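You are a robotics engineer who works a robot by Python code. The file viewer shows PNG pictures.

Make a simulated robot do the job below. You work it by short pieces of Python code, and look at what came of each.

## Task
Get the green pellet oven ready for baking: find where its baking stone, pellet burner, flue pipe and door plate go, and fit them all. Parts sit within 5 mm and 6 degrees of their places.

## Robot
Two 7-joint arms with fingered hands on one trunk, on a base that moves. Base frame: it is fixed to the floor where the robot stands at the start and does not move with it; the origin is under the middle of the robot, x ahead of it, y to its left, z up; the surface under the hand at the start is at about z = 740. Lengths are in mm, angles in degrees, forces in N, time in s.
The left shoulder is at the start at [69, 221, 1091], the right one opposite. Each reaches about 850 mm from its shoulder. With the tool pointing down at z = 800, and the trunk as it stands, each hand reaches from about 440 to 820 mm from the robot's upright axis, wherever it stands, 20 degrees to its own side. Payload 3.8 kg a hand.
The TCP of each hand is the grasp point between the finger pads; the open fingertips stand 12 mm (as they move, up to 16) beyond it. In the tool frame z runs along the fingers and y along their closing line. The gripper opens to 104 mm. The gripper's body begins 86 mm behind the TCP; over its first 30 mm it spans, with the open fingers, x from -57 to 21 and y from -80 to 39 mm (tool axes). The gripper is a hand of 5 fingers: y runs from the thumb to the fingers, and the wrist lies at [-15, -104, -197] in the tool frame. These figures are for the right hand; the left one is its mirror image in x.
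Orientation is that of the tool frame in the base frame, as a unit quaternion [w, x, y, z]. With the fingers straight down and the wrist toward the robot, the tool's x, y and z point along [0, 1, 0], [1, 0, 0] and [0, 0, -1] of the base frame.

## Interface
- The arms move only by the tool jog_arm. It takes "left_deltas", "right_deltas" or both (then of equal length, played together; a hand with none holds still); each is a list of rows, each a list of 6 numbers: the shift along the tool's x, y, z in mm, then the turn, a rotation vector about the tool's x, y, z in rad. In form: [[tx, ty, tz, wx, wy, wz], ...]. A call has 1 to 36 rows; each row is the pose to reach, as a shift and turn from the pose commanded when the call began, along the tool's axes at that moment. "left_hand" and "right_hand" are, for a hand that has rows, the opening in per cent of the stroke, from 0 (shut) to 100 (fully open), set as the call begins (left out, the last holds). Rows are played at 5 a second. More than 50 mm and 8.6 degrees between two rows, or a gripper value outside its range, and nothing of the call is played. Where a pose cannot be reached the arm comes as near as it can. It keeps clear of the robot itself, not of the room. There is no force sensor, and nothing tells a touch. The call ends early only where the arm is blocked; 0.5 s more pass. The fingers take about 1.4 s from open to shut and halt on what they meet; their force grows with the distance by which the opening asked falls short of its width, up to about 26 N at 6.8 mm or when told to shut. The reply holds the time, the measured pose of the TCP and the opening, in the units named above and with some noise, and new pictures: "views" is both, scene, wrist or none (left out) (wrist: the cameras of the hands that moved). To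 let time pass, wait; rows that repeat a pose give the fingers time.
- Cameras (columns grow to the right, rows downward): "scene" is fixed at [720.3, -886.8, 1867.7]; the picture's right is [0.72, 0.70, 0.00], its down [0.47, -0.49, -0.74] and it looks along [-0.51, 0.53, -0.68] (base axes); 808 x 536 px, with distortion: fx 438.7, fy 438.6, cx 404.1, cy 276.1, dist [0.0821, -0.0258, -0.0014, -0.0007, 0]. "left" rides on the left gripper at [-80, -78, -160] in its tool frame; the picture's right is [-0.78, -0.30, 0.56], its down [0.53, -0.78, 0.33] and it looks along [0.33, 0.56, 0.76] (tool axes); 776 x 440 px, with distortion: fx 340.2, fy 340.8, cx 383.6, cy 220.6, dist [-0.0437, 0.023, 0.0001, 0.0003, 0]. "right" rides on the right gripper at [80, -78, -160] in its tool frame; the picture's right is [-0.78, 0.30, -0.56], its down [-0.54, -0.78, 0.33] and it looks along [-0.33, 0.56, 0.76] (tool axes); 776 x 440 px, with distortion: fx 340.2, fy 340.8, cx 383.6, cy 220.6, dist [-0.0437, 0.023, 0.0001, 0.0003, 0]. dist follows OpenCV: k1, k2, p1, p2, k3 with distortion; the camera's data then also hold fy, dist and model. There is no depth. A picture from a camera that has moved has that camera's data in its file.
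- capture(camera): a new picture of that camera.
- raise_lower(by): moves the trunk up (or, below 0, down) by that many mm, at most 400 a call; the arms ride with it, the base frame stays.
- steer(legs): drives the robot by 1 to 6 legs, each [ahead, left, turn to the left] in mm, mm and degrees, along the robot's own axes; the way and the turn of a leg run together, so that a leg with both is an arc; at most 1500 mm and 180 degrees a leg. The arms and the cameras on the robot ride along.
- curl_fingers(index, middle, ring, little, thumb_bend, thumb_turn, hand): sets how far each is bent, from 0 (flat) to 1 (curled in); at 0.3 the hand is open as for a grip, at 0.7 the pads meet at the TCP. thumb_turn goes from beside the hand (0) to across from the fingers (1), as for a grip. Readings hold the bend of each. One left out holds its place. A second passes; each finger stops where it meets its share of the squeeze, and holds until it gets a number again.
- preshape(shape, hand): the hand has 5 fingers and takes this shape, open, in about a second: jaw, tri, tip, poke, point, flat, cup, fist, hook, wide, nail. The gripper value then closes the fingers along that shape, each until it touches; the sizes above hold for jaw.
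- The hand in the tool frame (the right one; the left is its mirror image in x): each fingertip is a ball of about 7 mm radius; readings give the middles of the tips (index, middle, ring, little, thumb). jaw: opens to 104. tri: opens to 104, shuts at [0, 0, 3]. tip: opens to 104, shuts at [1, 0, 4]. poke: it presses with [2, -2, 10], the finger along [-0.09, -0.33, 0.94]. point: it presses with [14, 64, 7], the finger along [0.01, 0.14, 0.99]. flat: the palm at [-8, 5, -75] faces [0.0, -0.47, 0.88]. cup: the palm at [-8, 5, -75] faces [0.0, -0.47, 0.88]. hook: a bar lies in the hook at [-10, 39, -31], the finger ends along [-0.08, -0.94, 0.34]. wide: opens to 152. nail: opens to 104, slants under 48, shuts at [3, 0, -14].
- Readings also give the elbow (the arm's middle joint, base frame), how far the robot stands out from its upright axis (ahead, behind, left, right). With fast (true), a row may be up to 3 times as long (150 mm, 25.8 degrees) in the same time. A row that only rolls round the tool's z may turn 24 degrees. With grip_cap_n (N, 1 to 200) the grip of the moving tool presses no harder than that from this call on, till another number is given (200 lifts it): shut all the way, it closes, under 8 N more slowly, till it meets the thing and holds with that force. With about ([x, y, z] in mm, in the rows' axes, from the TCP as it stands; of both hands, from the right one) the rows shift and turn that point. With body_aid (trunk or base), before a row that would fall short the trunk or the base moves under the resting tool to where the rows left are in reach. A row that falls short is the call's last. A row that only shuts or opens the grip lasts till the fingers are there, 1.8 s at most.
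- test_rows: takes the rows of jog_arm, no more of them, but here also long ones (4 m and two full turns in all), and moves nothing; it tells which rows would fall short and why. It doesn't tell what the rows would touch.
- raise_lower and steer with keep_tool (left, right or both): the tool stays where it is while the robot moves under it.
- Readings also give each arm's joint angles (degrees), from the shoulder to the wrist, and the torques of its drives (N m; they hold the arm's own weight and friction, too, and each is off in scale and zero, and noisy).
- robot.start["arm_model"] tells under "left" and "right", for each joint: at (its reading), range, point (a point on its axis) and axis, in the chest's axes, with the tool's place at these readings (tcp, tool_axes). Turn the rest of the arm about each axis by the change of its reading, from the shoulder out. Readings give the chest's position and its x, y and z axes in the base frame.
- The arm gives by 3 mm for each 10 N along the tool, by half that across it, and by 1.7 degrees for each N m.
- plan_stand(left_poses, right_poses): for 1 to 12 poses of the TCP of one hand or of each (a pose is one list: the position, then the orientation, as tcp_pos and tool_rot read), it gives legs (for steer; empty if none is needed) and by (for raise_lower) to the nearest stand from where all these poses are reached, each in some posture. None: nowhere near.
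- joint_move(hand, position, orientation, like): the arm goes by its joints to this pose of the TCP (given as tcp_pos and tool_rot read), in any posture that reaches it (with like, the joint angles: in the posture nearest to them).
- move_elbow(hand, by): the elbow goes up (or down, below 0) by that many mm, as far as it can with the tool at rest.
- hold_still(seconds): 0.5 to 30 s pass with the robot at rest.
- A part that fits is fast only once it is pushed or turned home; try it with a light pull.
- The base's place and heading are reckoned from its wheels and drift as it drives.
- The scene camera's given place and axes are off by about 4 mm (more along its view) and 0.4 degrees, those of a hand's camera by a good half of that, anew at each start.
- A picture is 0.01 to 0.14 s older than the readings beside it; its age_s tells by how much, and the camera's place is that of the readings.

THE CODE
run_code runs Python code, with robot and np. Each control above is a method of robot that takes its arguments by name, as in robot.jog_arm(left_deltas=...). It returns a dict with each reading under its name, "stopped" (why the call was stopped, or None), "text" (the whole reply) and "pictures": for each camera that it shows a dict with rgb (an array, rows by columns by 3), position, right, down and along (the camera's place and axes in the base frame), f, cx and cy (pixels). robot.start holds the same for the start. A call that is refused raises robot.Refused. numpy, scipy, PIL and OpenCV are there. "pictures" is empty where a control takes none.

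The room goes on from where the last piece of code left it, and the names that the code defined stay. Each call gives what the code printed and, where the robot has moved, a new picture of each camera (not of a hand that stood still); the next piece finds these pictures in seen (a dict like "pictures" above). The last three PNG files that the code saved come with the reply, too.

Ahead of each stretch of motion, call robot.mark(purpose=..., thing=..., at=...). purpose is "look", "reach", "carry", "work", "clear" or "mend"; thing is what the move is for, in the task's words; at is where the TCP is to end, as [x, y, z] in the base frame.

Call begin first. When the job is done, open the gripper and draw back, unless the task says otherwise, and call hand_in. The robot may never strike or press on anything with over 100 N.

Request:
begin()

```text
The code runs in /workdir/runs/start0.
t: 0.0
left_tcp_pos: [563.0, 229.8, 1071.2]
left_tool_rot: [0.001, 0.707, 0.707, -0.001]
left_opening: 103.7
left_shape: jaw
left_bend: [0.3, 0.3, 0.3, 0.3, 0.3, 0.97]
left_fingertips: [[-5.7, 58.2, 3.3], [11.0, 59.3, 3.8], [27.8, 59.7, -0.1], [42.6, 56.3, -19.1], [0.6, -58.8, 2.0]]
left_joint angles: [78.6, 38.8, -27.0, 104.4, 49.5, -110.9, 32.2]
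left_joint torques: [14.0, 2.32, 4.88, 2.52, -0.37, 0.69, 0.04]
left_elbow: [295.3, 395.2, 1023.8]
right_tcp_pos: [461.9, -184.7, 1098.8]
right_tool_rot: [0.0, 0.707, 0.707, 0.0]
right_opening: 103.8
right_shape: jaw
right_bend: [0.3, 0.3, 0.3, 0.3, 0.3, 0.97]
right_fingertips: [[5.9, 57.8, 2.9], [-11.1, 59.4, 3.4], [-28.5, 58.2, -0.7], [-42.7, 56.9, -18.7], [-0.7, -58.8, 1.7]]
right_joint angles: [93.0, 50.8, -40.5, 122.0, -108.6, 112.6, -124.8]
right_joint torques: [16.15, 0.76, 5.54, -0.2, -0.26, -0.53, -0.13]
right_elbow: [267.1, -433.8, 1086.1]
trunk travel left (down, up): [-175.0, 281.0]
robot x, y, heading: [-0.5, 0.9, 0.1]
stands out: [638.0, 341.0, 473.0, 513.0]
chest position: [29.8, -0.1, 1099.1]
chest axes: [[0.9785, 0.0, -0.2062], [0.0, 1.0, 0.0], [0.2062, 0.0, 0.9785]]
at 0 s; pictures: scene, right, left
```

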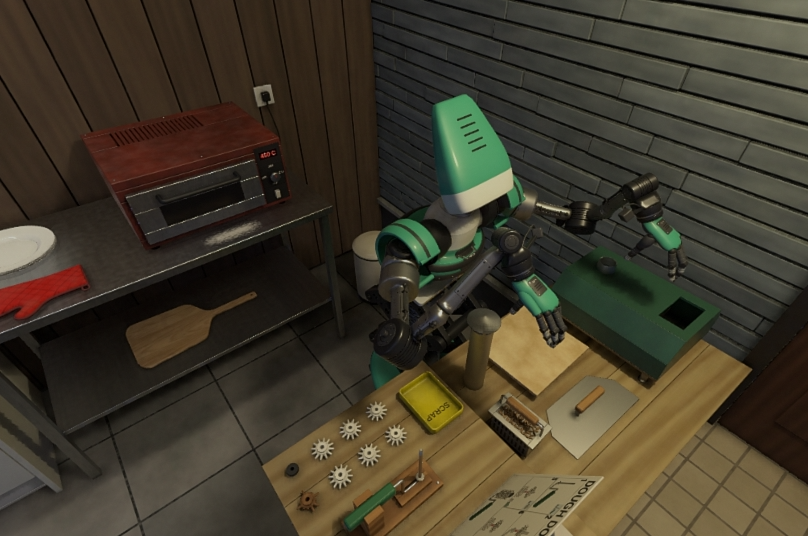

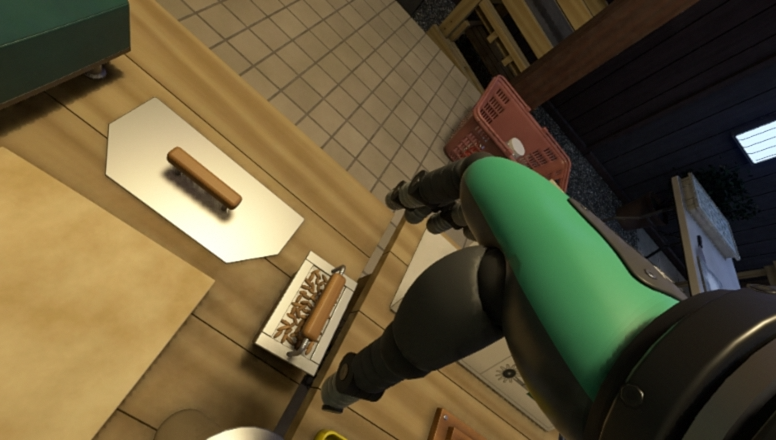

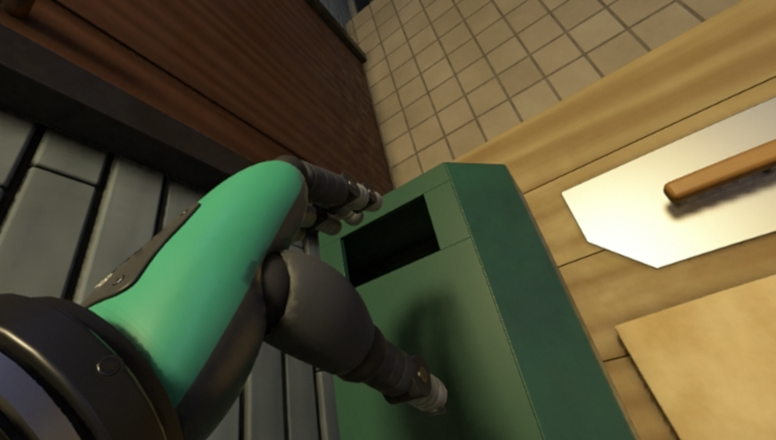

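```python
from PIL import Image
import cv2, os
print(os.getcwd())
S=robot.start
print(S.keys())
for k,v in S['pictures'].items():
    print(k,{a:b for a,b in v.items() if a!='rgb'})
    Image.fromarray(v['rgb']).save(f'start_{k}.png')
print(S['arm_model'])
def crop(rgb,x0,y0,x1,y1,s,name,gain=1.0):
    im=rgb[y0:y1,x0:x1].astype(float)
    if gain!=1: im=255*(im/255)**(1/gain)
    im=cv2.resize(im.clip(0,255).astype(np.uint8),None,fx=s,fy=s,interpolation=cv2.INTER_CUBIC)
    Image.fromarray(im).save(name)
sc=S['pictures']['scene']['rgb']
crop(sc,530,220,770,420,5,'a.png',1.5)
crop(sc,430,280,660,480,5,'b.png',1.3)
```

```text
/workdir/runs/start0
dict_keys(['stopped', 'text', 't', 'left_tcp_pos', 'left_tool_rot', 'left_opening', 'left_shape', 'left_bend', 'left_fingertips', 'left_joint angles', 'left_joint torques', 'left_elbow', 'right_tcp_pos', 'right_tool_rot', 'right_opening', 'right_shape', 'right_bend', 'right_fingertips', 'right_joint angles', 'right_joint torques', 'right_elbow', 'trunk travel left (down, up)', 'robot x, y, heading', 'stands out', 'chest position', 'chest axes', 'pictures', 'arm_model'])
scene {'position': array([ 720.3, -886.8, 1867.7]), 'right': array([0.7185, 0.6956, 0.    ]), 'down': array([ 0.4704, -0.4858, -0.7367]), 'along': array([-0.5124,  0.5293, -0.6762]), 'f': 438.7, 'cx': 404.1, 'cy': 276.1, 'fy': 438.6, 'dist': array([ 0.0821, -0.0258, -0.0014, -0.0007,  0.    ]), 'model': 'radial', 'age_s': 0.108}
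right {'position': array([ 383.3, -103.8, 1257.6]), 'right': array([ 0.2963, -0.7755,  0.5574]), 'down': array([-0.7769, -0.5352, -0.3316]), 'along': array([ 0.5555, -0.3347, -0.7611]), 'f': 340.2, 'cx': 383.6, 'cy': 220.6, 'fy': 340.8, 'dist': array([-0.0437,  0.023 ,  0.0001,  0.0003,  0.    ]), 'model': 'radial', 'age_s': 0.039}
left {'position': array([ 484.3,  149.7, 1230.8]), 'right': array([-0.2969, -0.7755, -0.5572]), 'down': array([-0.777 ,  0.5354, -0.3312]), 'along': array([ 0.5551,  0.3347, -0.7615]), 'f': 340.2, 'cx': 383.6, 'cy': 220.6, 'fy': 340.8, 'dist': array([-0.0437,  0.023 ,  0.0001,  0.0003,  0.    ]), 'model': 'radial', 'age_s': 0.029}
{'left': {'at': [78.64, 38.81, -27.0, 104.37, 49.49, -110.91, 32.25], 'range': [[-66.0, 170.0], [-23.0, 147.0], [-147.0, 147.0], [2.0, 144.0], [-164.0, 164.0], [-115.0, 115.0], [-172.0, 172.0]], 'point': [[39.6, 152.1, 0.2], [39.6, 221.1, 0.2], [106.6, 276.0, -13.2], [276.2, 393.6, -20.4], [327.7, 356.7, 68.4], [383.5, 245.6, 253.5], [425.0, 245.6, 217.3]], 'axis': [[0.0, -1.0, 0.0], [0.1967, 0.0, 0.9805], [-0.764, -0.6267, 0.1532], [0.4582, -0.6943, -0.555], [-0.2504, 0.4983, -0.8301], [-0.3508, -0.8458, -0.4019], [-0.7535, 0.0001, 0.6574]], 'slides': [False, False, False, False, False, False, False], 'tcp': [526.4, 230.5, 82.0], 'tool_axes': [[0.0001, 1.0, -0.0002], [0.9785, 0.0, 0.2061], [0.2061, -0.0002, -0.9785]]}, 'right': {'at': [93.04, 50.82, -40.47, 122.02, -108.6, 112.56, -124.77], 'range': [[-66.0, 170.0], [-23.0, 147.0], [-147.0, 147.0], [2.0, 144.0], [-164.0, 164.0], [-115.0, 115.0], [-172.0, 172.0]], 'point': [[39.6, -152.1, 0.2], [39.6, -221.1, 0.2], [94.9, -289.0, 3.2], [237.5, -435.3, 33.3], [266.6, -368.7, 114.6], [279.3, -199.5, 259.4], [320.7, -199.5, 223.2]], 'axis': [[0.0, -1.0, 0.0], [0.0534, 0.0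, -0.9986], [0.6309, -0.7751, 0.0337], [-0.6235, -0.4806, 0.6166], [0.057, 0.7587, 0.649], [-0.5402, 0.5701, -0.619], [0.7535, 0.0001, -0.6575]], 'slides': [False, False, False, False, False, False, False], 'tcp': [422.1, -184.5, 87.9], 'tool_axes': [[-0.0002, 1.0, -0.0001], [0.9785, 0.0002, 0.2061], [0.2061, 0.0, -0.9785]]}}
at 0 s; pictures: start_left.png, a.png, b.png
```

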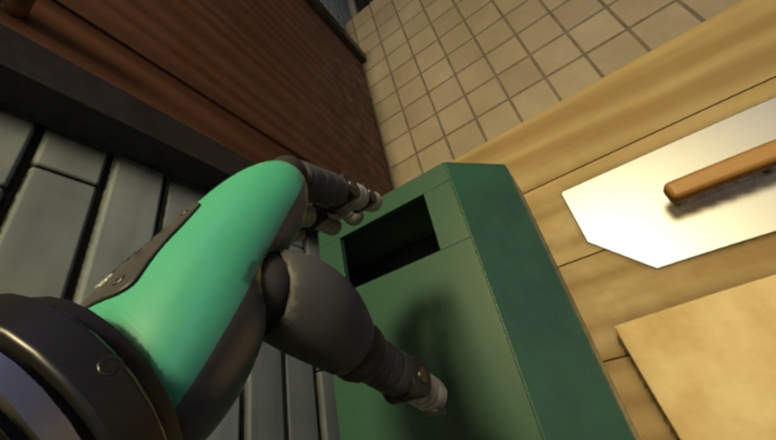

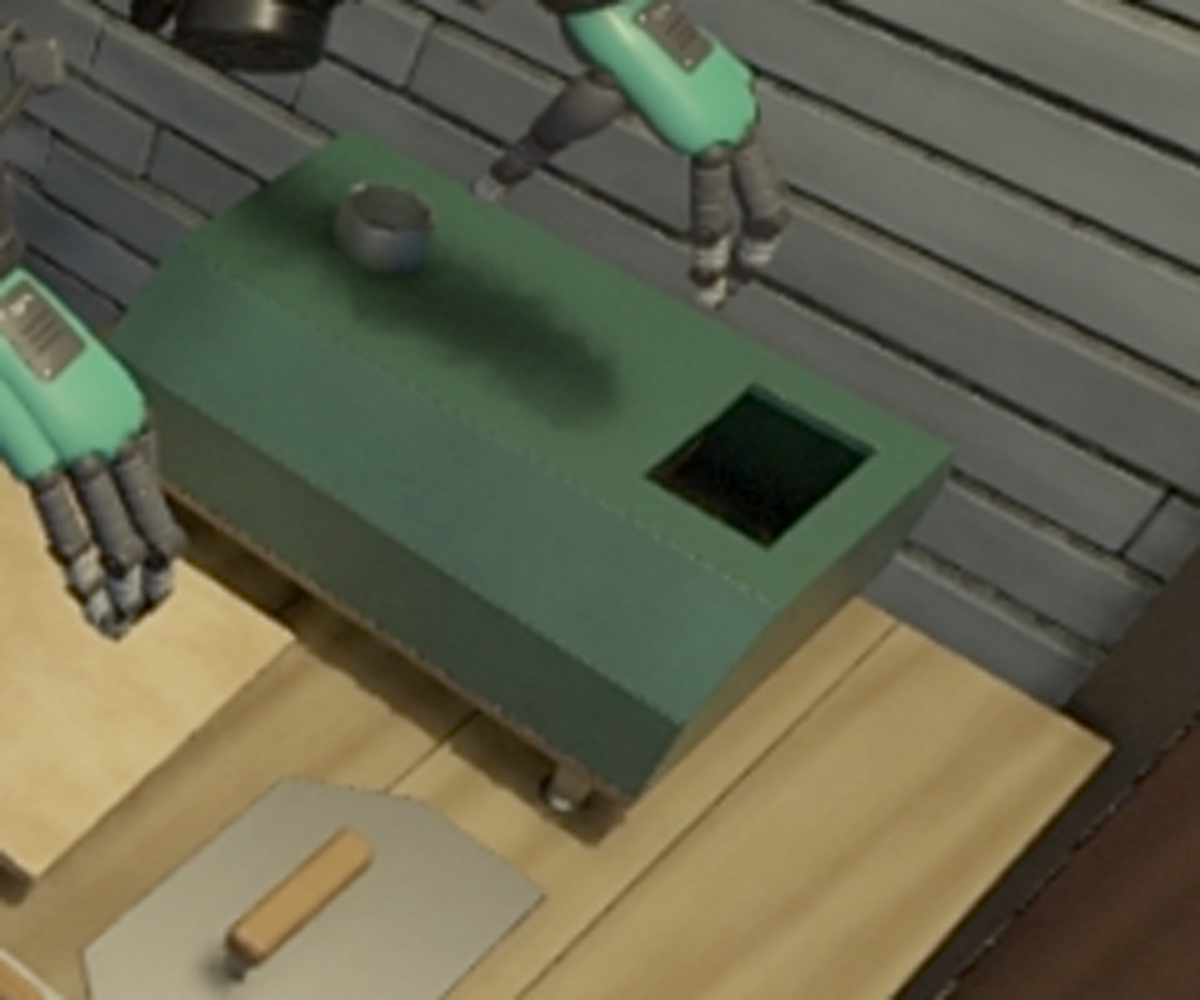

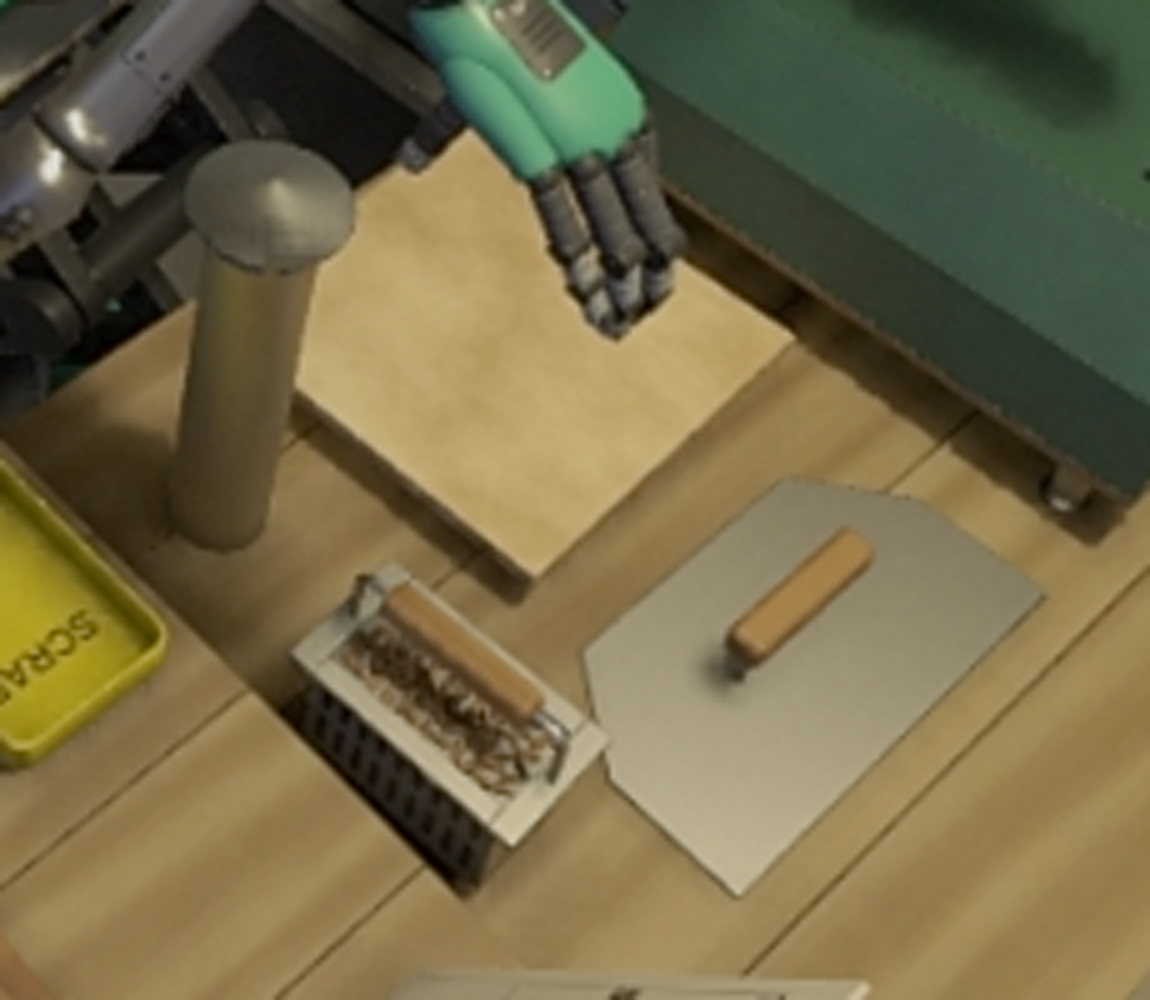

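```python
from scipy.spatial.transform import Rotation as Rot
def camK(c): return np.array([[c['f'],0,c['cx']],[0,c.get('fy',c['f']),c['cy']],[0,0,1.]])
def camR(c):
    R=np.stack([c['right'],c['down'],c['along']],1).astype(float)
    u,_,vt=np.linalg.svd(R); return u@vt
def ray(c,u,v):
    p=cv2.undistortPointsIter(np.array([[[u,v]]],float),camK(c),np.array(c['dist'],float),None,None,(3,50,1e-9))[0,0]
    d=camR(c)@np.array([p[0],p[1],1.]); return np.array(c['position'],float),d/np.linalg.norm(d)
def onz(c,u,v,z):
    o,d=ray(c,u,v); return o+d*(z-o[2])/d[2]
def onplane(c,u,v,p0,n):
    o,d=ray(c,u,v); n=np.array(n,float); return o+d*((np.array(p0)-o)@n)/(d@n)
def proj(c,P):
    P=np.atleast_2d(np.array(P,float)); q=(P-np.array(c['position']))@camR(c)
    uv,_=cv2.projectPoints(q,np.zeros(3),np.zeros(3),camK(c),np.array(c['dist'],float)); return uv[:,0]
def tri(obs):
    A=np.zeros((3,3));b=np.zeros(3);rs=[]
    for c,u,v in obs:
        o,d=ray(c,u,v);M=np.eye(3)-np.outer(d,d);A+=M;b+=M@o;rs.append((o,M))
    p=np.linalg.solve(A,b); return p,[round(float(np.linalg.norm(M@(p-o))),1) for o,M in rs]
np.set_printoptions(precision=1,suppress=True,linewidth=160)
def zoom(c,x0,y0,x1,y1,s,name,gain=1.0,grid=10,pts=None,lines=None):
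    rgb=c['rgb'] if isinstance(c,dict) else c
    im=rgb[y0:y1,x0:x1].astype(float)
    if gain!=1: im=255*(im/255)**(1/gain)
    im=cv2.resize(im.clip(0,255).astype(np.uint8),None,fx=s,fy=s,interpolation=cv2.INTER_CUBIC)
    im=np.ascontiguousarray(im)
    f=lambda u,v:(int(round((u-x0+.5)*s-.5)),int(round((v-y0+.5)*s-.5)))
    if grid:
        for u in range((x0//grid+1)*grid,x1,grid):
            X=f(u,0)[0]; cv2.line(im,(X,0),(X,8),(255,255,0),1)
            if u%(2*grid)==0: cv2.putText(im,str(u),(X-14,22),cv2.FONT_HERSHEY_SIMPLEX,.42,(255,255,0),1)
        for v in range((y0//grid+1)*grid,y1,grid):
            Y=f(0,v)[1]; cv2.line(im,(0,Y),(8,Y),(255,255,0),1)
            if v%(2*grid)==0: cv2.putText(im,str(v),(10,Y+4),cv2.FONT_HERSHEY_SIMPLEX,.42,(255,255,0),1)
    if pts is not None:
        for u,v in pts: cv2.circle(im,f(u,v),3,(255,0,255),1)
    if lines is not None:
        for L in lines:
            for a,b in zip(L[:-1],L[1:]):
                if np.all(np.abs(a)<5000) and np.all(np.abs(b)<5000): cv2.line(im,f(*a),f(*b),(0,255,255),1)
    Image.fromarray(im).save(name)
C0=S['pictures']; sc0=C0['scene']; r0=C0['right']; l0=C0['left']
A=lambda x,y:(530+(x+.5)/5-.5,220+(y+.5)/5-.5)
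B=lambda x,y:(430+(x+.5)/5-.5,280+(y+.5)/5-.5)
print('stone far-right',tri([(sc0,*B(533,577)),(r0,214,280)]))
print('stone far-left',tri([(sc0,*B(795,336)),(r0,3,147),(l0,616,326)]))
print('door c1',tri([(sc0,*B(1045,595)),(r0,156,97),(l0,562,192)]))
print('door c2',tri([(sc0,*B(738,897)),(r0,304,218)]))
print('door c3',tri([(sc0,*B(790,478)),(r0,106,173),(l0,657,268)]))
print('door c4',tri([(sc0,*B(915,497)),(r0,108,124),(l0,587,241)]))
print('door c5',tri([(sc0,*B(582,655)),(r0,226,262)]))
print('door c6',tri([(sc0,*B(610,778)),(r0,277,254)]))
print('hatch a',tri([(sc0,*A(768,548)),(l0,424,194)]))
print('hatch b',tri([(sc0,*A(645,473)),(l0,440,249)]))
print('hatch c',tri([(sc0,*A(877,452)),(l0,341,237)]))
print('roof rear right',tri([(sc0,*A(778,605)),(l0,444,163)]))
print('eave rear right',tri([(sc0,*A(683,722)),(l0,503,164)]))
print('burner',tri([(sc0,*B(292,655)),(r0,314,375)]),tri([(sc0,*B(511,846)),(r0,357,283)]),tri([(sc0,*B(607,738)),(r0,311,251)]),tri([(sc0,*B(395,562)),(r0,255,343)]))
zoom(r0,80,80,380,440,3,'a.png',1.2)
zoom(sc0,440,440,620,536,6,'b.png',1.2)
```

```text
stone far-right (array([ 503.4, -121.2,  764.6]), [0.6, 0.6])
stone far-left (array([525.2, 138.1, 771.5]), [2.6, 2.8, 3.1])
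door c1 (array([708.3,  92.9, 738.3]), [1.6, 3.0, 2.3])
door c2 (array([ 671.5, -191.5,  735.4]), [0.7, 0.7])
door c3 (array([566.9,  64.3, 739.1]), [3.5, 2.4, 4.5])
door c4 (array([628.8, 105.7, 738.8]), [2.1, 3.0, 1.1])
door c5 (array([ 542.7, -122.6,  730.6]), [0.2, 0.2])
door c6 (array([ 591.4, -180.8,  735.5]), [0.4, 0.4])
hatch a (array([705.6, 226.3, 925.8]), [0.5, 0.5])
hatch b (array([637.4, 236.7, 926.1]), [0.6, 0.6])
hatch c (array([722.9, 346.3, 924.9]), [1.3, 1.3])
roof rear right (array([724.3, 189.7, 925.7]), [0.4, 0.4])
eave rear right (array([718.4, 138.1, 866.1]), [0.2, 0.2])
burner (array([ 445.2, -285.1,  811.6]), [1.7, 1.7]) (array([ 583.9, -294.7,  813.1]), [0.4, 0.4]) (array([ 589.1, -210.1,  812.9]), [0.8, 0.8]) (array([ 451.1, -198.2,  809. ]), [2.3, 2.3])
at 0 s; pictures: a.png, b.png
```

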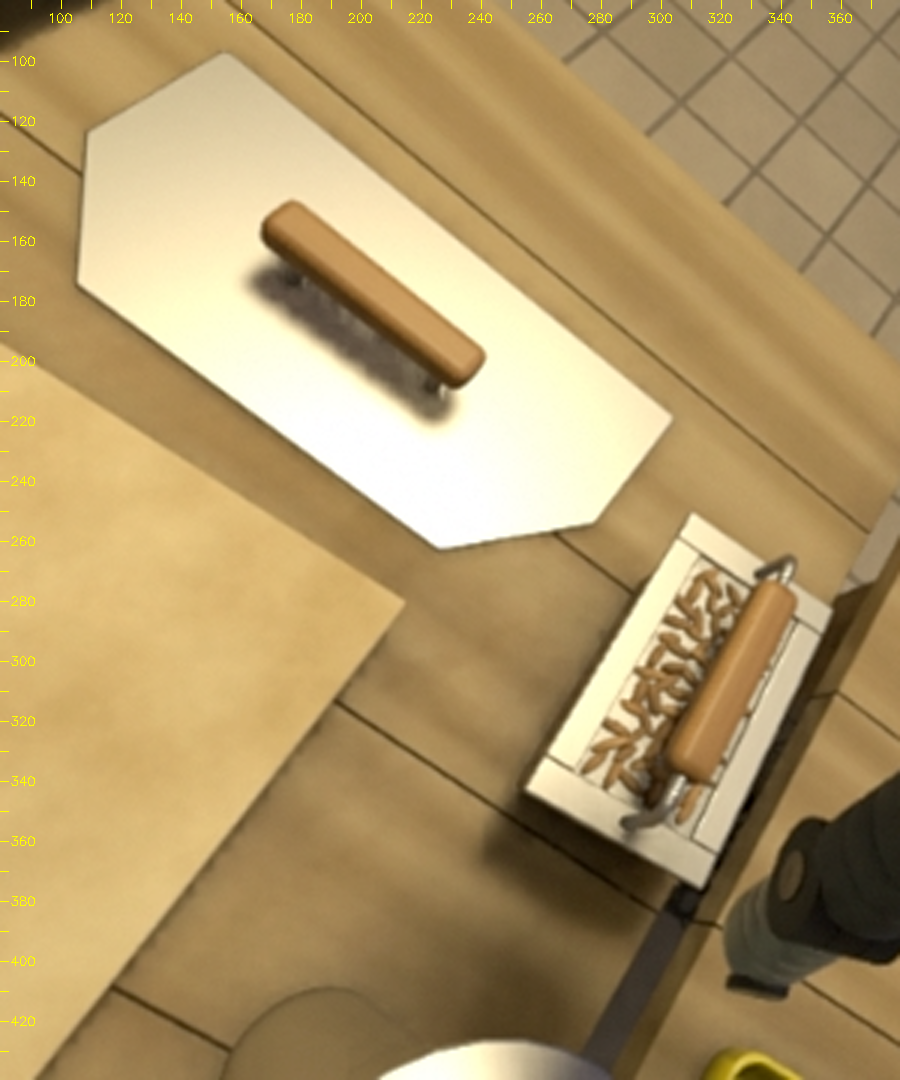

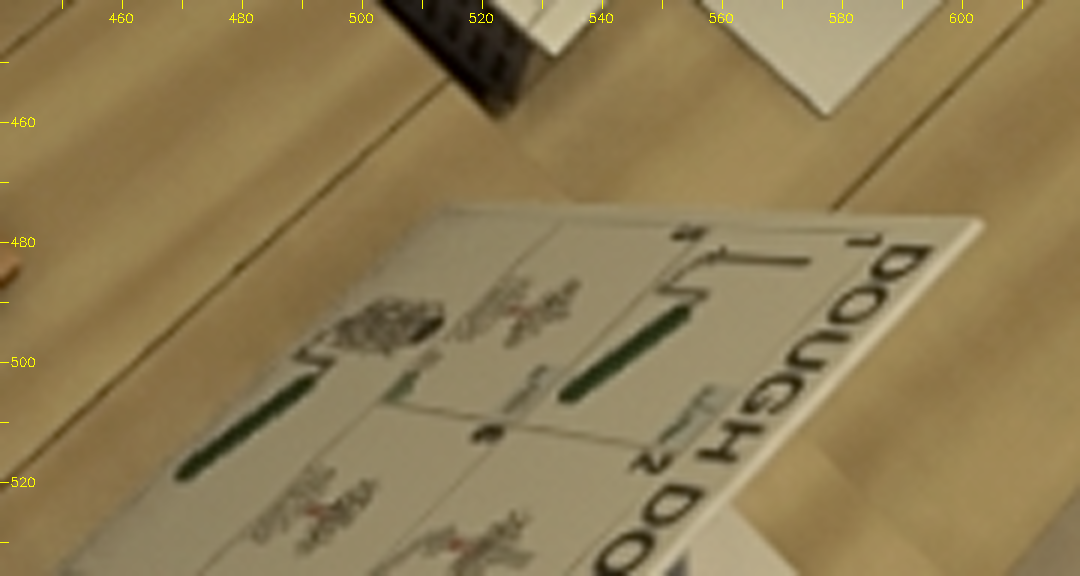

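```python
for n,p in dict(roofFL=(352,131),roofFR=(185,243),roofRL=(953,447),roofRR=(778,605),h1=(752,383),h2=(877,452),h3=(768,548),h4=(645,473)).items():
    print(n,onz(sc0,*A(*p),925.7))
print('eaveF',onz(sc0,*A(112,335),866),'eaveR',onz(sc0,*A(683,722),866))
print('collar base', onz(sc0,*A(383,245),925.7),'top?',[onz(sc0,*A(386,207),z) for z in (950,955,960)])
print('bottom rear', onplane(sc0,*A(628,800),[718.4,138.1,0],[1,-0.14,0]))
print('foot',onz(sc0,*A(565,797),738))
print('table corner',onz(sc0,*A(1113,745),738),onz(sc0,*A(862,598),738))
print('table front',onz(sc0,*B(190,302),738),onz(sc0,*B(10,420),738))
print('stone',onz(sc0,*B(533,577),765),onz(sc0,*B(795,336),765),onz(sc0,*B(470,128),765),onz(sc0,*B(298,390),765),onz(sc0,*B(355,200),765))
print('flue base',onz(sc0,*B(220,515),738))
print('flue top',[onz(sc0,*B(270,203),z) for z in (980,1000,1020,1040)])
zoom(sc0,440,290,540,400,9,'a.png',1.6)
zoom(sc0,570,235,650,300,12,'b.png',1.6)
zoom(sc0,340,200,600,420,4,'c.png',2.0)
```

```text
roofFL [377.2 419.4 925.7]
roofFR [355.  239.6 925.7]
roofRL [750.5 376.3 925.7]
roofRR [724.1 189.2 925.7]
h1 [652.9 353.  925.7]
h2 [722.3 343.3 925.7]
h3 [705.9 227.1 925.7]
h4 [637.8 237.8 925.7]
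eaveF [343.6 196.5 866. ] eaveR [718.2 138.  866. ]
collar base [444.9 323.4 925.7] top? [array([436.8, 327.9, 950. ]), array([438.4, 321.2, 955. ]), array([439.9, 314.6, 960. ])]
bottom rear [717.1 128.5 801.5]
foot [690.3 165.3 738. ]
table corner [900.9 427.8 738. ] [759.6 446.1 738. ]
table front [229.5 -80.4 738. ] [ 207.  -233.1  738. ]
stone [ 503.  -121.9  765. ] [526.4 142.2 765. ] [284.2 156.2 765. ] [ 331.2 -108.2  765. ] [266.2  46.1 765. ]
flue base [ 342.6 -197.   738. ]
flue top [array([ 323.4, -169.3,  980. ]), array([ 332.3, -185.5, 1000. ]), array([ 341.3, -201.7, 1020. ]), array([ 350.2, -217.8, 1040. ])]
at 0 s; pictures: a.png, b.png, c.png
```

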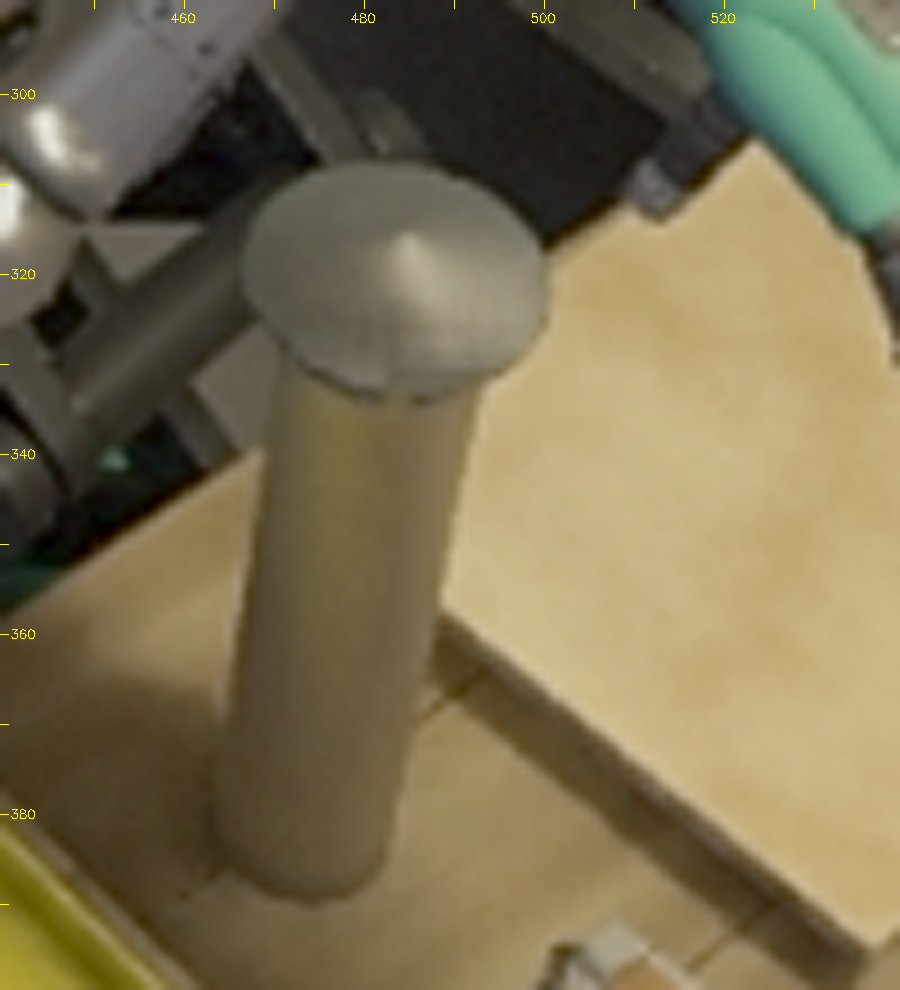

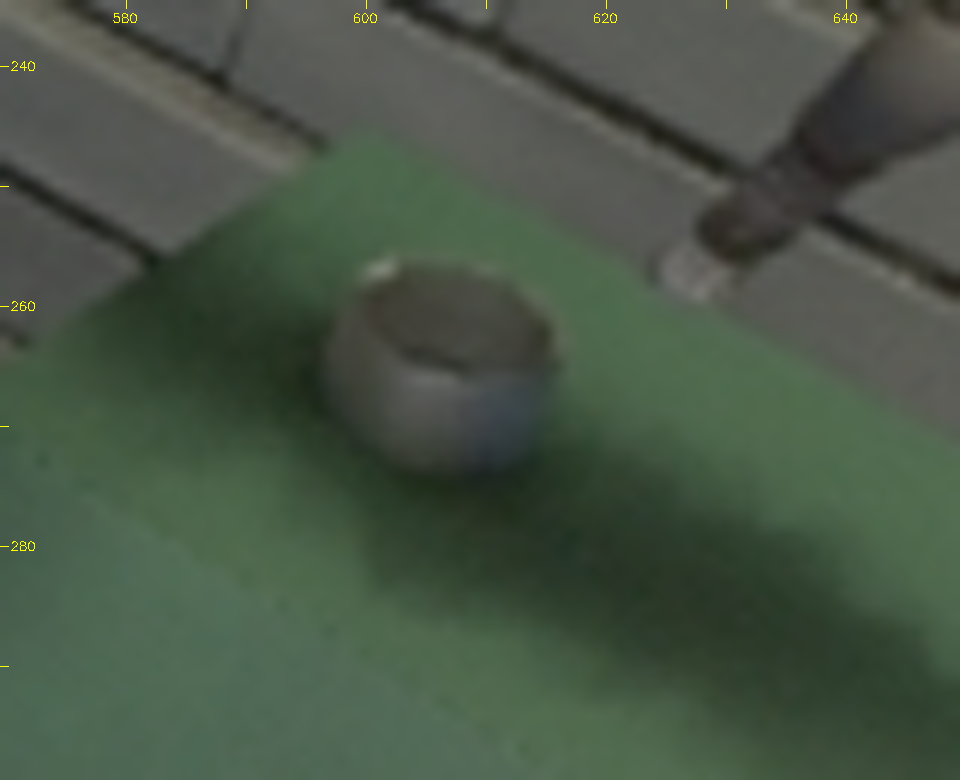

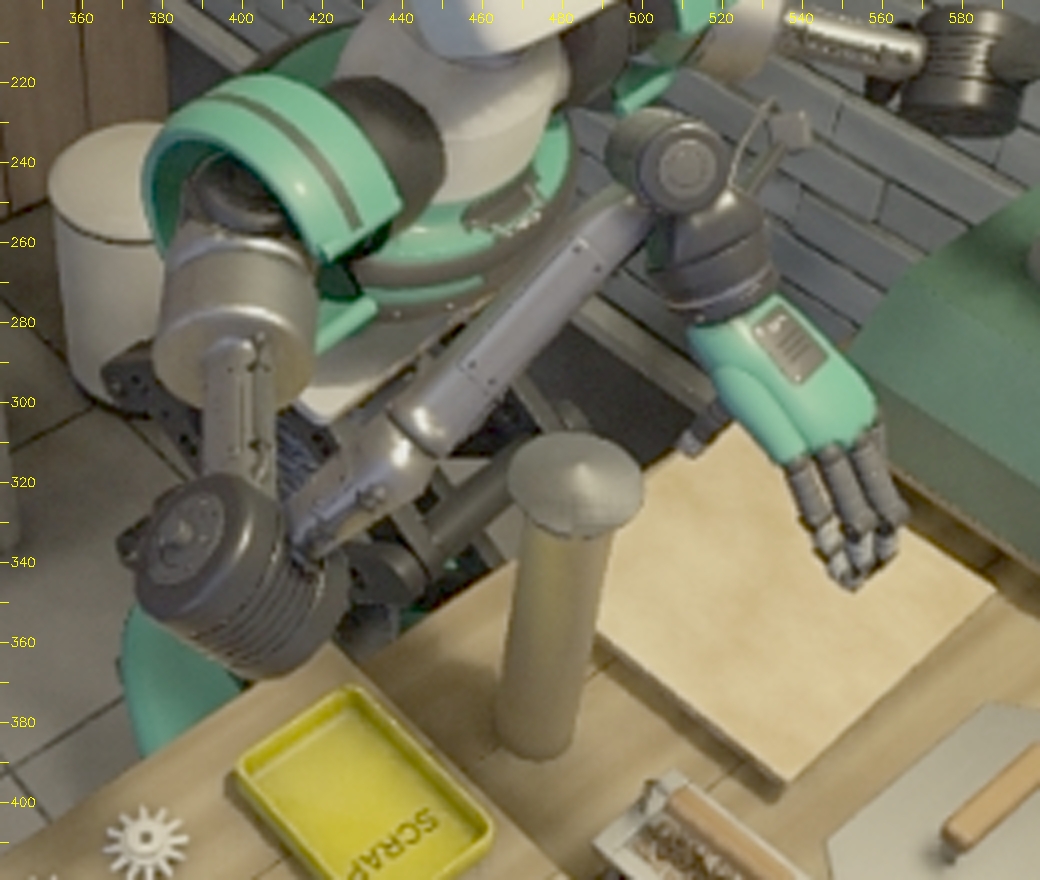

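```python
zoom(sc0,280,150,520,420,4,'a.png',2.2)
zoom(sc0,640,330,808,536,5,'b.png',2.0)
zoom(l0,280,0,620,440,2.5,'c.png',1.8)
for n,p in dict(steel_leg=(341,335),steel_leg2=(95,475),corner=(382,203),wallfloor=(712,423),wf2=(808,485),wf3=(400,217),binbase=(372,300)).items():
    print(n,onz(sc0,*p,0))
print(onz(l0,391,165,0),onz(l0,365,60,0))
```

```text
steel_leg [-611.2   -8.3    0. ]
steel_leg2 [ -764.1 -1172.5     0. ]
corner [-1392.9  1052.6     0. ]
wallfloor [979.3 834.8   0. ]
wf2 [1329.7  809.3    0. ]
wf3 [-1164.2  1016.5     0. ]
binbase [-685.9  291.6    0. ]
[1639.9  543.7    0. ] [2504.7  413.6    0. ]
at 0 s; pictures: a.png, b.png, c.png
```

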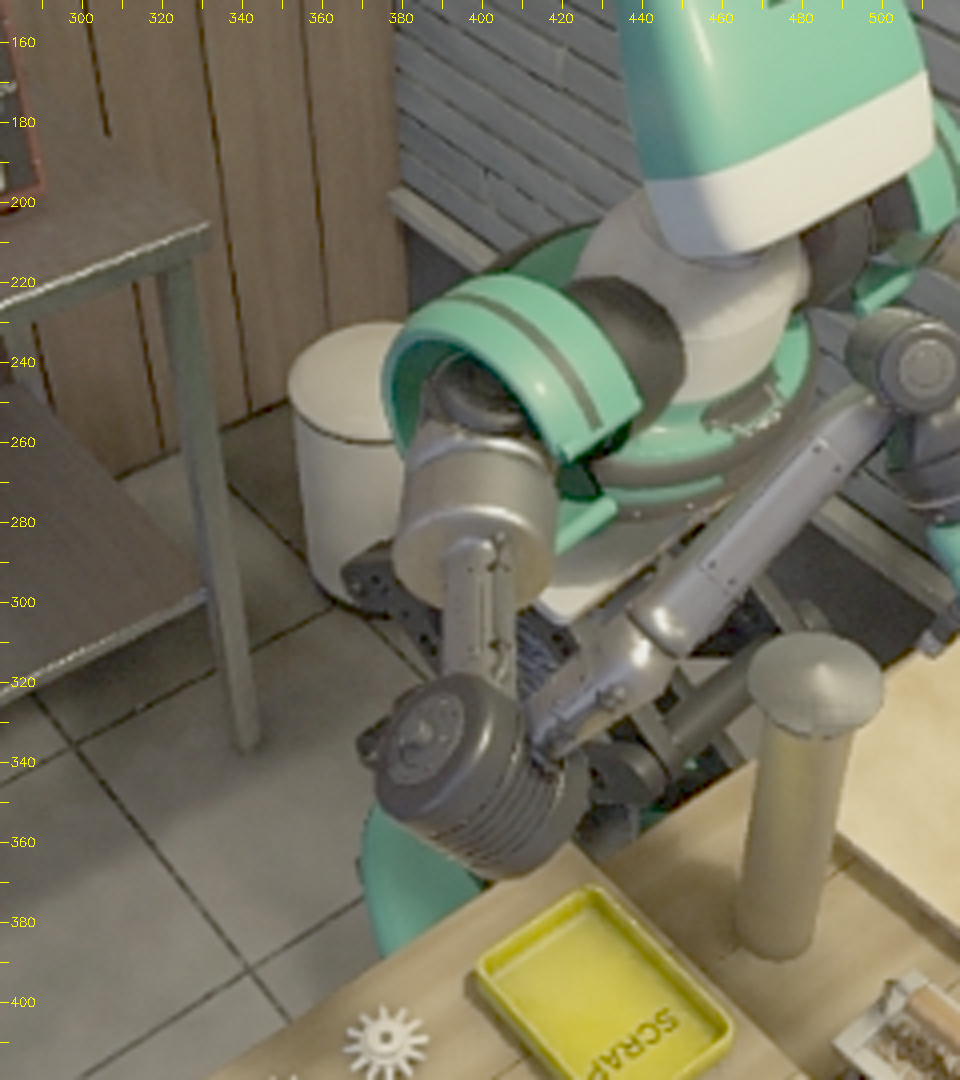

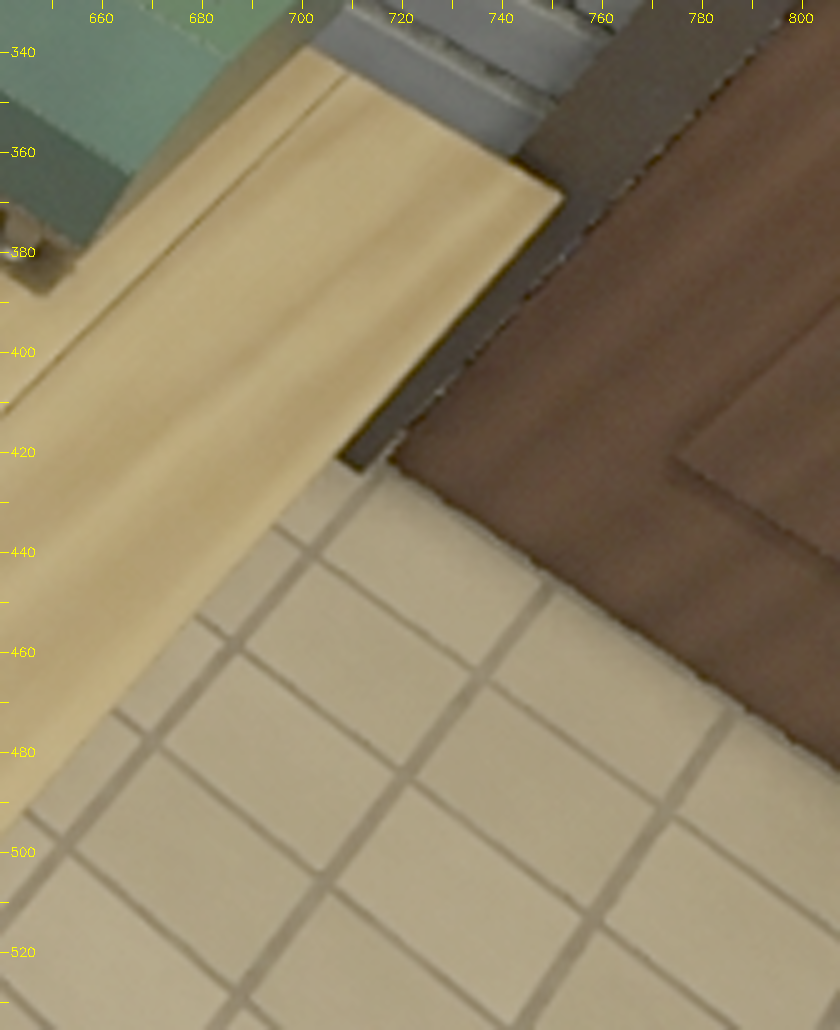

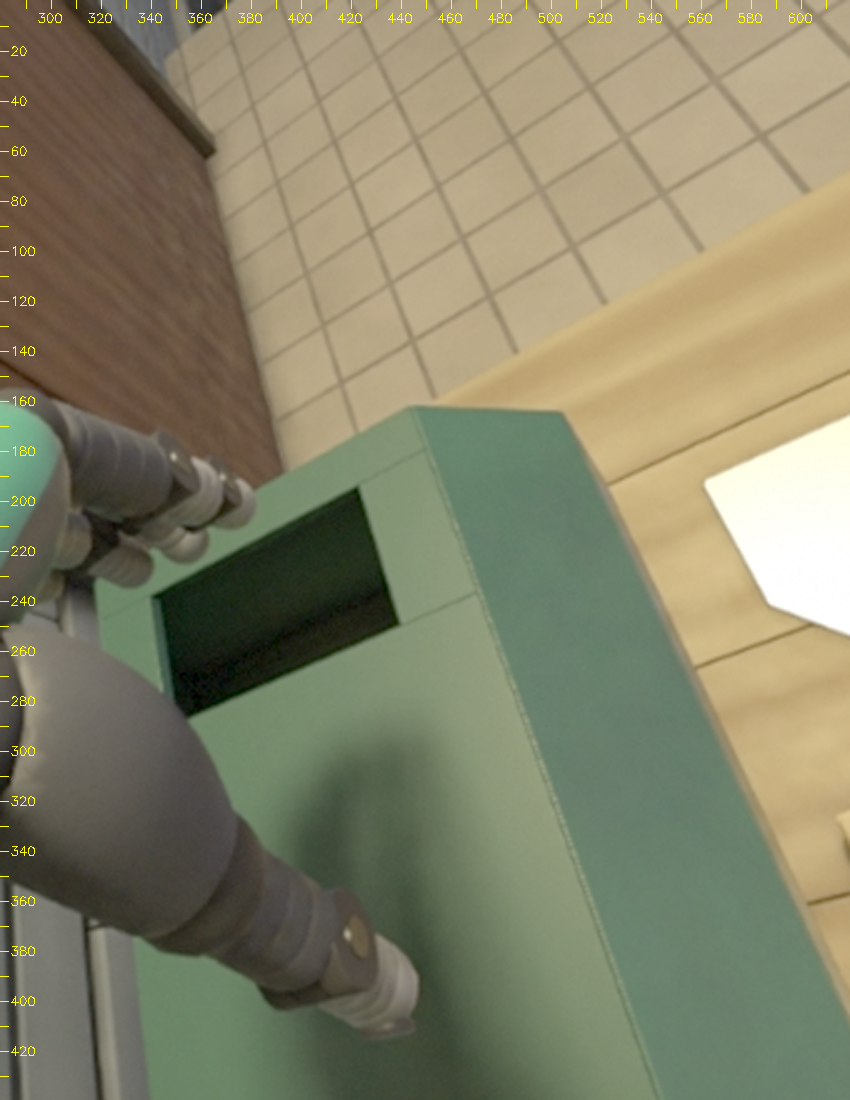

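```python
for z in (800,850,900): print(z,onz(sc0,332,207,z),onz(sc0,0,345,z),onz(sc0,284,139,z+300))
print('bin top',[onz(sc0,374,245,z) for z in (350,400,450)], onz(sc0,368,303,0), onz(sc0,351,247,400))
print('back wall', onz(sc0,310,269,0),onz(sc0,350,251,0))
zoom(l0,0,0,330,440,2.5,'a.png',2.2)
zoom(sc0,690,230,808,430,5,'b.png',2.0)
zoom(sc0,0,60,420,536,2.2,'c.png',1.8,grid=20)
```

```text
800 [-619.4   49.4  800. ] [ -733.  -1095.6   800. ] [-733.8  -47.5 1100. ]
850 [-556.7    5.5  850. ] [ -665.  -1085.8   850. ] [-639.1 -102.2 1150. ]
900 [-493.9  -38.3  900. ] [ -596.9 -1076.    900. ] [-544.4 -156.9 1200. ]
bin top [array([-726.7,  368.2,  350. ]), array([-679. ,  326.9,  400. ]), array([-631.3,  285.5,  450. ])] [-684.7  258.4   -0. ] [-754.1  230.   400. ]
back wall [-1172.8   205.4    -0. ] [-1128.4   501.6     0. ]
at 0 s; pictures: a.png, b.png, c.png
```

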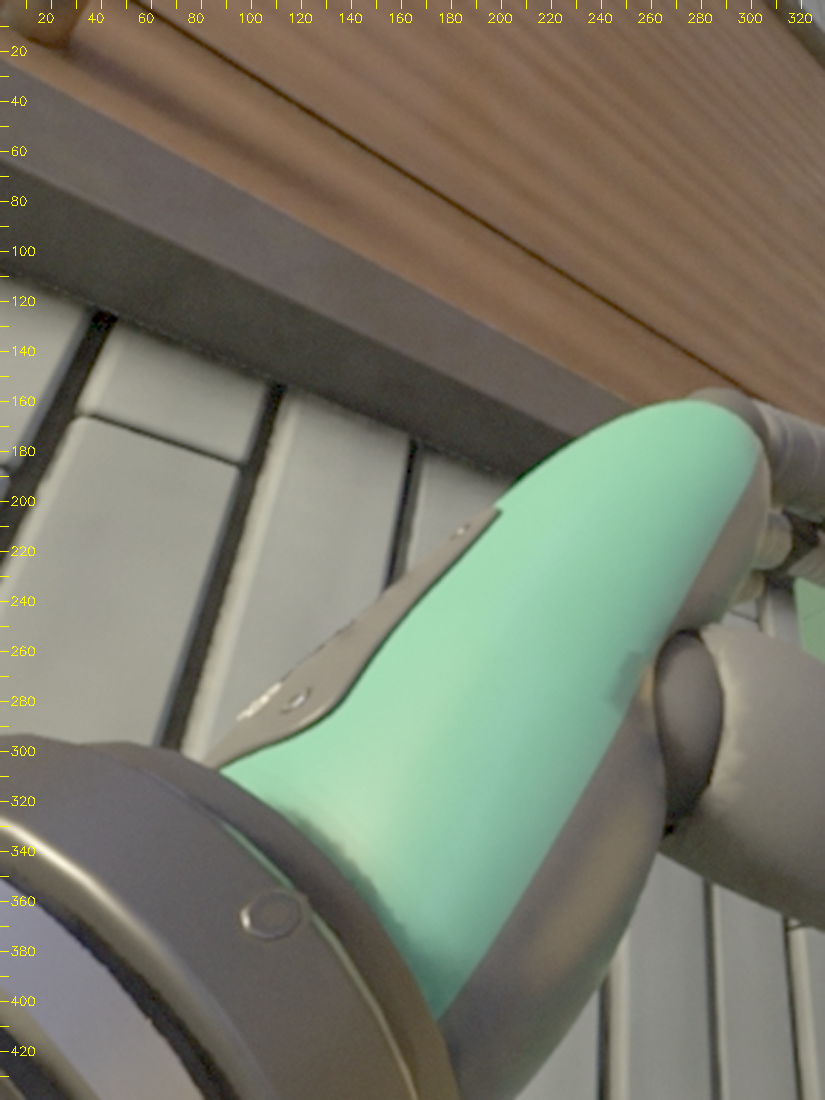

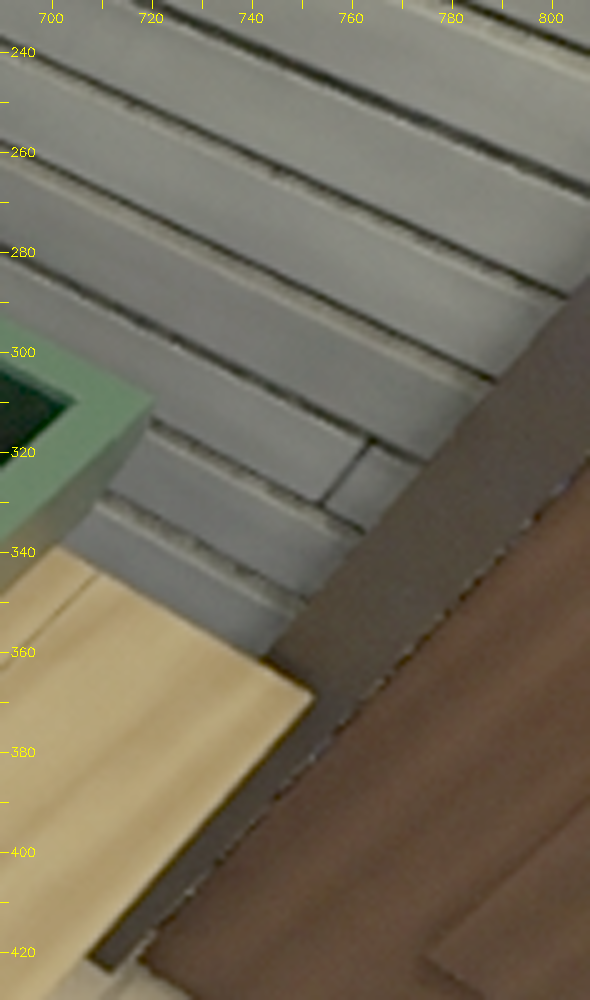

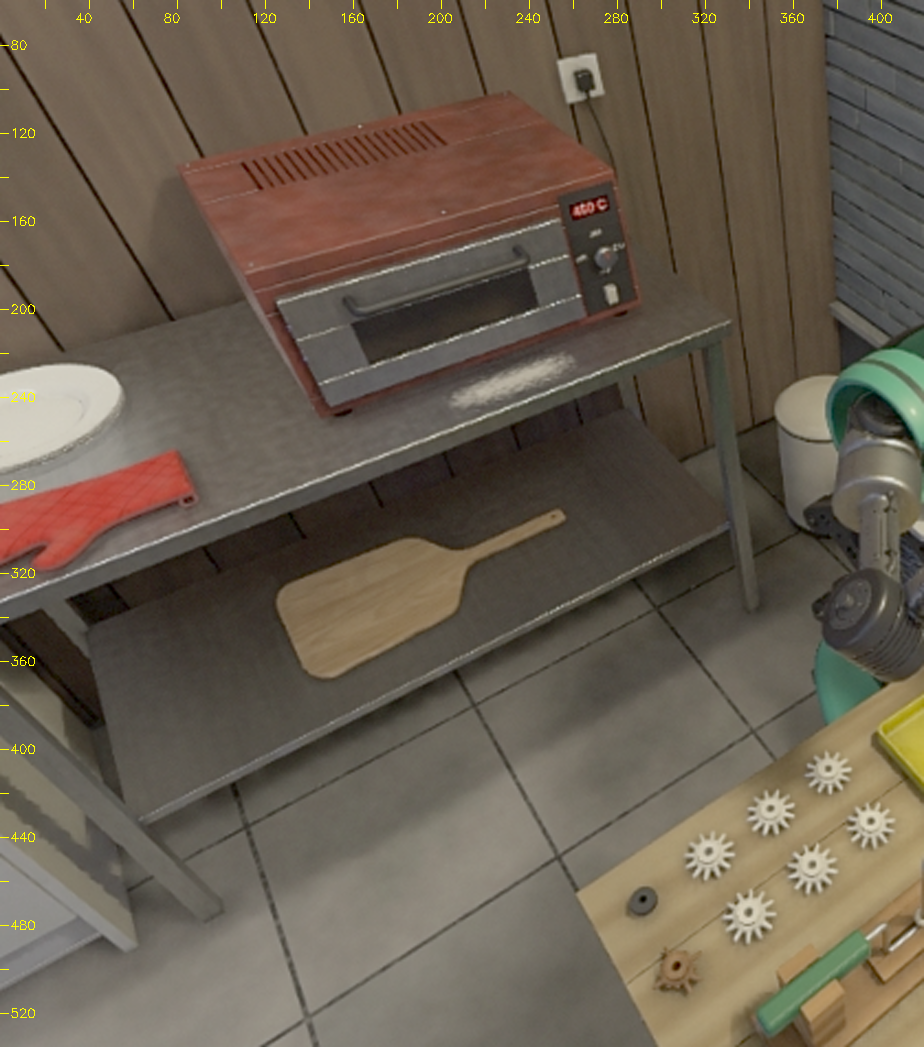

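```python
print(tri([(sc0,764,317),(l0,31,165)]),tri([(sc0,754,330),(l0,96,186)]))
print(tri([(sc0,774,322),(l0,42,125)]),tri([(sc0,763,335),(l0,110,152)]),tri([(sc0,752,350),(l0,166,175)]))
AM=S['arm_model']
def q2R(q): return Rot.from_quat([q[1],q[2],q[3],q[0]]).as_matrix()
def R2q(R):
    q=Rot.from_matrix(R).as_quat(); return [float(q[3]),float(q[0]),float(q[1]),float(q[2])]
def rv(a,ang):
    a=np.array(a,float);a/=np.linalg.norm(a);K=np.array([[0,-a[2],a[1]],[a[2],0,-a[0]],[-a[1],a[0],0]]);t=np.radians(ang)
    return np.eye(3)+np.sin(t)*K+(1-np.cos(t))*K@K
def orth(R):
    u,_,vt=np.linalg.svd(np.array(R,float)); return u@vt
MM={h:dict(at=np.array(AM[h]['at']),pt=np.array(AM[h]['point']),ax=np.array([np.array(a)/np.linalg.norm(a) for a in AM[h]['axis']]),tcp=np.array(AM[h]['tcp']),R=orth(np.array(AM[h]['tool_axes']).T),rng=np.array(AM[h]['range'])) for h in ('left','right')}
def chest(r): return np.array(r['chest position'],float),orth(np.array(r['chest axes']).T)
def fk(h,q,ch):
    m=MM[h];R=ch[1].copy();t=ch[0].copy();pts=[];axs=[]
    for i in range(7):
        pts.append(R@m['pt'][i]+t);axs.append(R@m['ax'][i])
        Ri=rv(m['ax'][i],q[i]-m['at'][i]); t=t+R@(m['pt'][i]-Ri@m['pt'][i]); R=R@Ri
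    return R@m['tcp']+t,R@m['R'],np.array(pts),np.array(axs)
def ik(h,p,R,ch,q0,it=60,marg=2):
    q=np.array(q0,float);rng=MM[h]['rng']
    for k in range(it):
        pp,RR,pts,axs=fk(h,q,ch)
        e=np.r_[(p-pp)/300,Rot.from_matrix(R@RR.T).as_rotvec()]
        if np.linalg.norm(e)<1e-4: break
        J=np.vstack([np.cross(axs,pp-pts).T/300,axs.T])
        act=np.ones(7,bool)
        for _ in range(3):
            Ja=J*act; dq=np.degrees(Ja.T@np.linalg.solve(Ja@Ja.T+1e-3*np.eye(6),e))
            bad=((q<=rng[:,0]+marg+1e-6)&(dq<0))|((q>=rng[:,1]-marg-1e-6)&(dq>0))
            if not bad.any(): break
            act&=~bad
        s=np.abs(dq).max()
        if s>20: dq*=20/s
        q=np.clip(q+dq,rng[:,0]+marg,rng[:,1]-marg)
    pp,RR,pts,axs=fk(h,q,ch)
    return q,np.linalg.norm(p-pp),np.degrees(np.linalg.norm(Rot.from_matrix(R@RR.T).as_rotvec())),pts
for h in ('left','right'):
    p,R,pts,axs=fk(h,S[h+'_joint angles'],chest(S)); print(h,p,S[h+'_tcp_pos']);print(pts)
print([m for m in dir(robot) if not m.startswith('_')])
```

```text
(array([ 769.5,  327.3, 1123. ]), [119.1, 119.1]) (array([ 778.9,  338.1, 1077.2]), [122.6, 122.6])
(array([ 797.6,  321.8, 1126. ]), [116.0, 116.0]) (array([ 808.3,  333.9, 1076.1]), [117.5, 117.5]) (array([ 823. ,  350.1, 1014.2]), [120.7, 120.7])
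left [ 561.7  230.2 1070.5] [563.0, 229.8, 1071.2]
[[  68.6  152.  1091.1]
 [  68.6  221.  1091.1]
 [ 131.4  275.9 1064.2]
 [ 295.8  393.5 1022. ]
 [ 364.5  356.5 1098.3]
 [ 457.3  245.4 1267.8]
 [ 490.5  245.3 1223.8]]
right [ 460.9 -184.6 1097.6] [461.9, -184.7, 1098.8]
[[  68.6 -152.2 1091.1]
 [  68.6 -221.2 1091.1]
 [ 123.3 -289.1 1082.6]
 [ 269.1 -435.3 1082.5]
 [ 314.5 -368.7 1156. ]
 [ 356.9 -199.5 1295. ]
 [ 389.9 -199.5 1251. ]]
['Refused', 'start']
at 0 s; pictures: none, as the robot has not moved
```

```python
def vedge(obs):
    A_=[];b=[]
    for c,u,v in obs:
        o,d=ray(c,u,v);n=np.array([-d[1],d[0]]);n/=np.linalg.norm(n);A_.append(n);b.append(n@o[:2])
    return np.linalg.lstsq(np.array(A_),np.array(b),rcond=None)[0]
print(vedge([(sc0,803,289),(sc0,752,350),(l0,42,123),(l0,166,174)]))
print(vedge([(sc0,803,289),(l0,42,123)]),vedge([(sc0,752,350),(l0,166,174)]))
zoom(sc0,480,180,680,340,5,'a.png',2.0)
```

```text
[878.4 502.1]
[876.6 501. ] [880.3 503.2]
at 0 s; pictures: a.png
```

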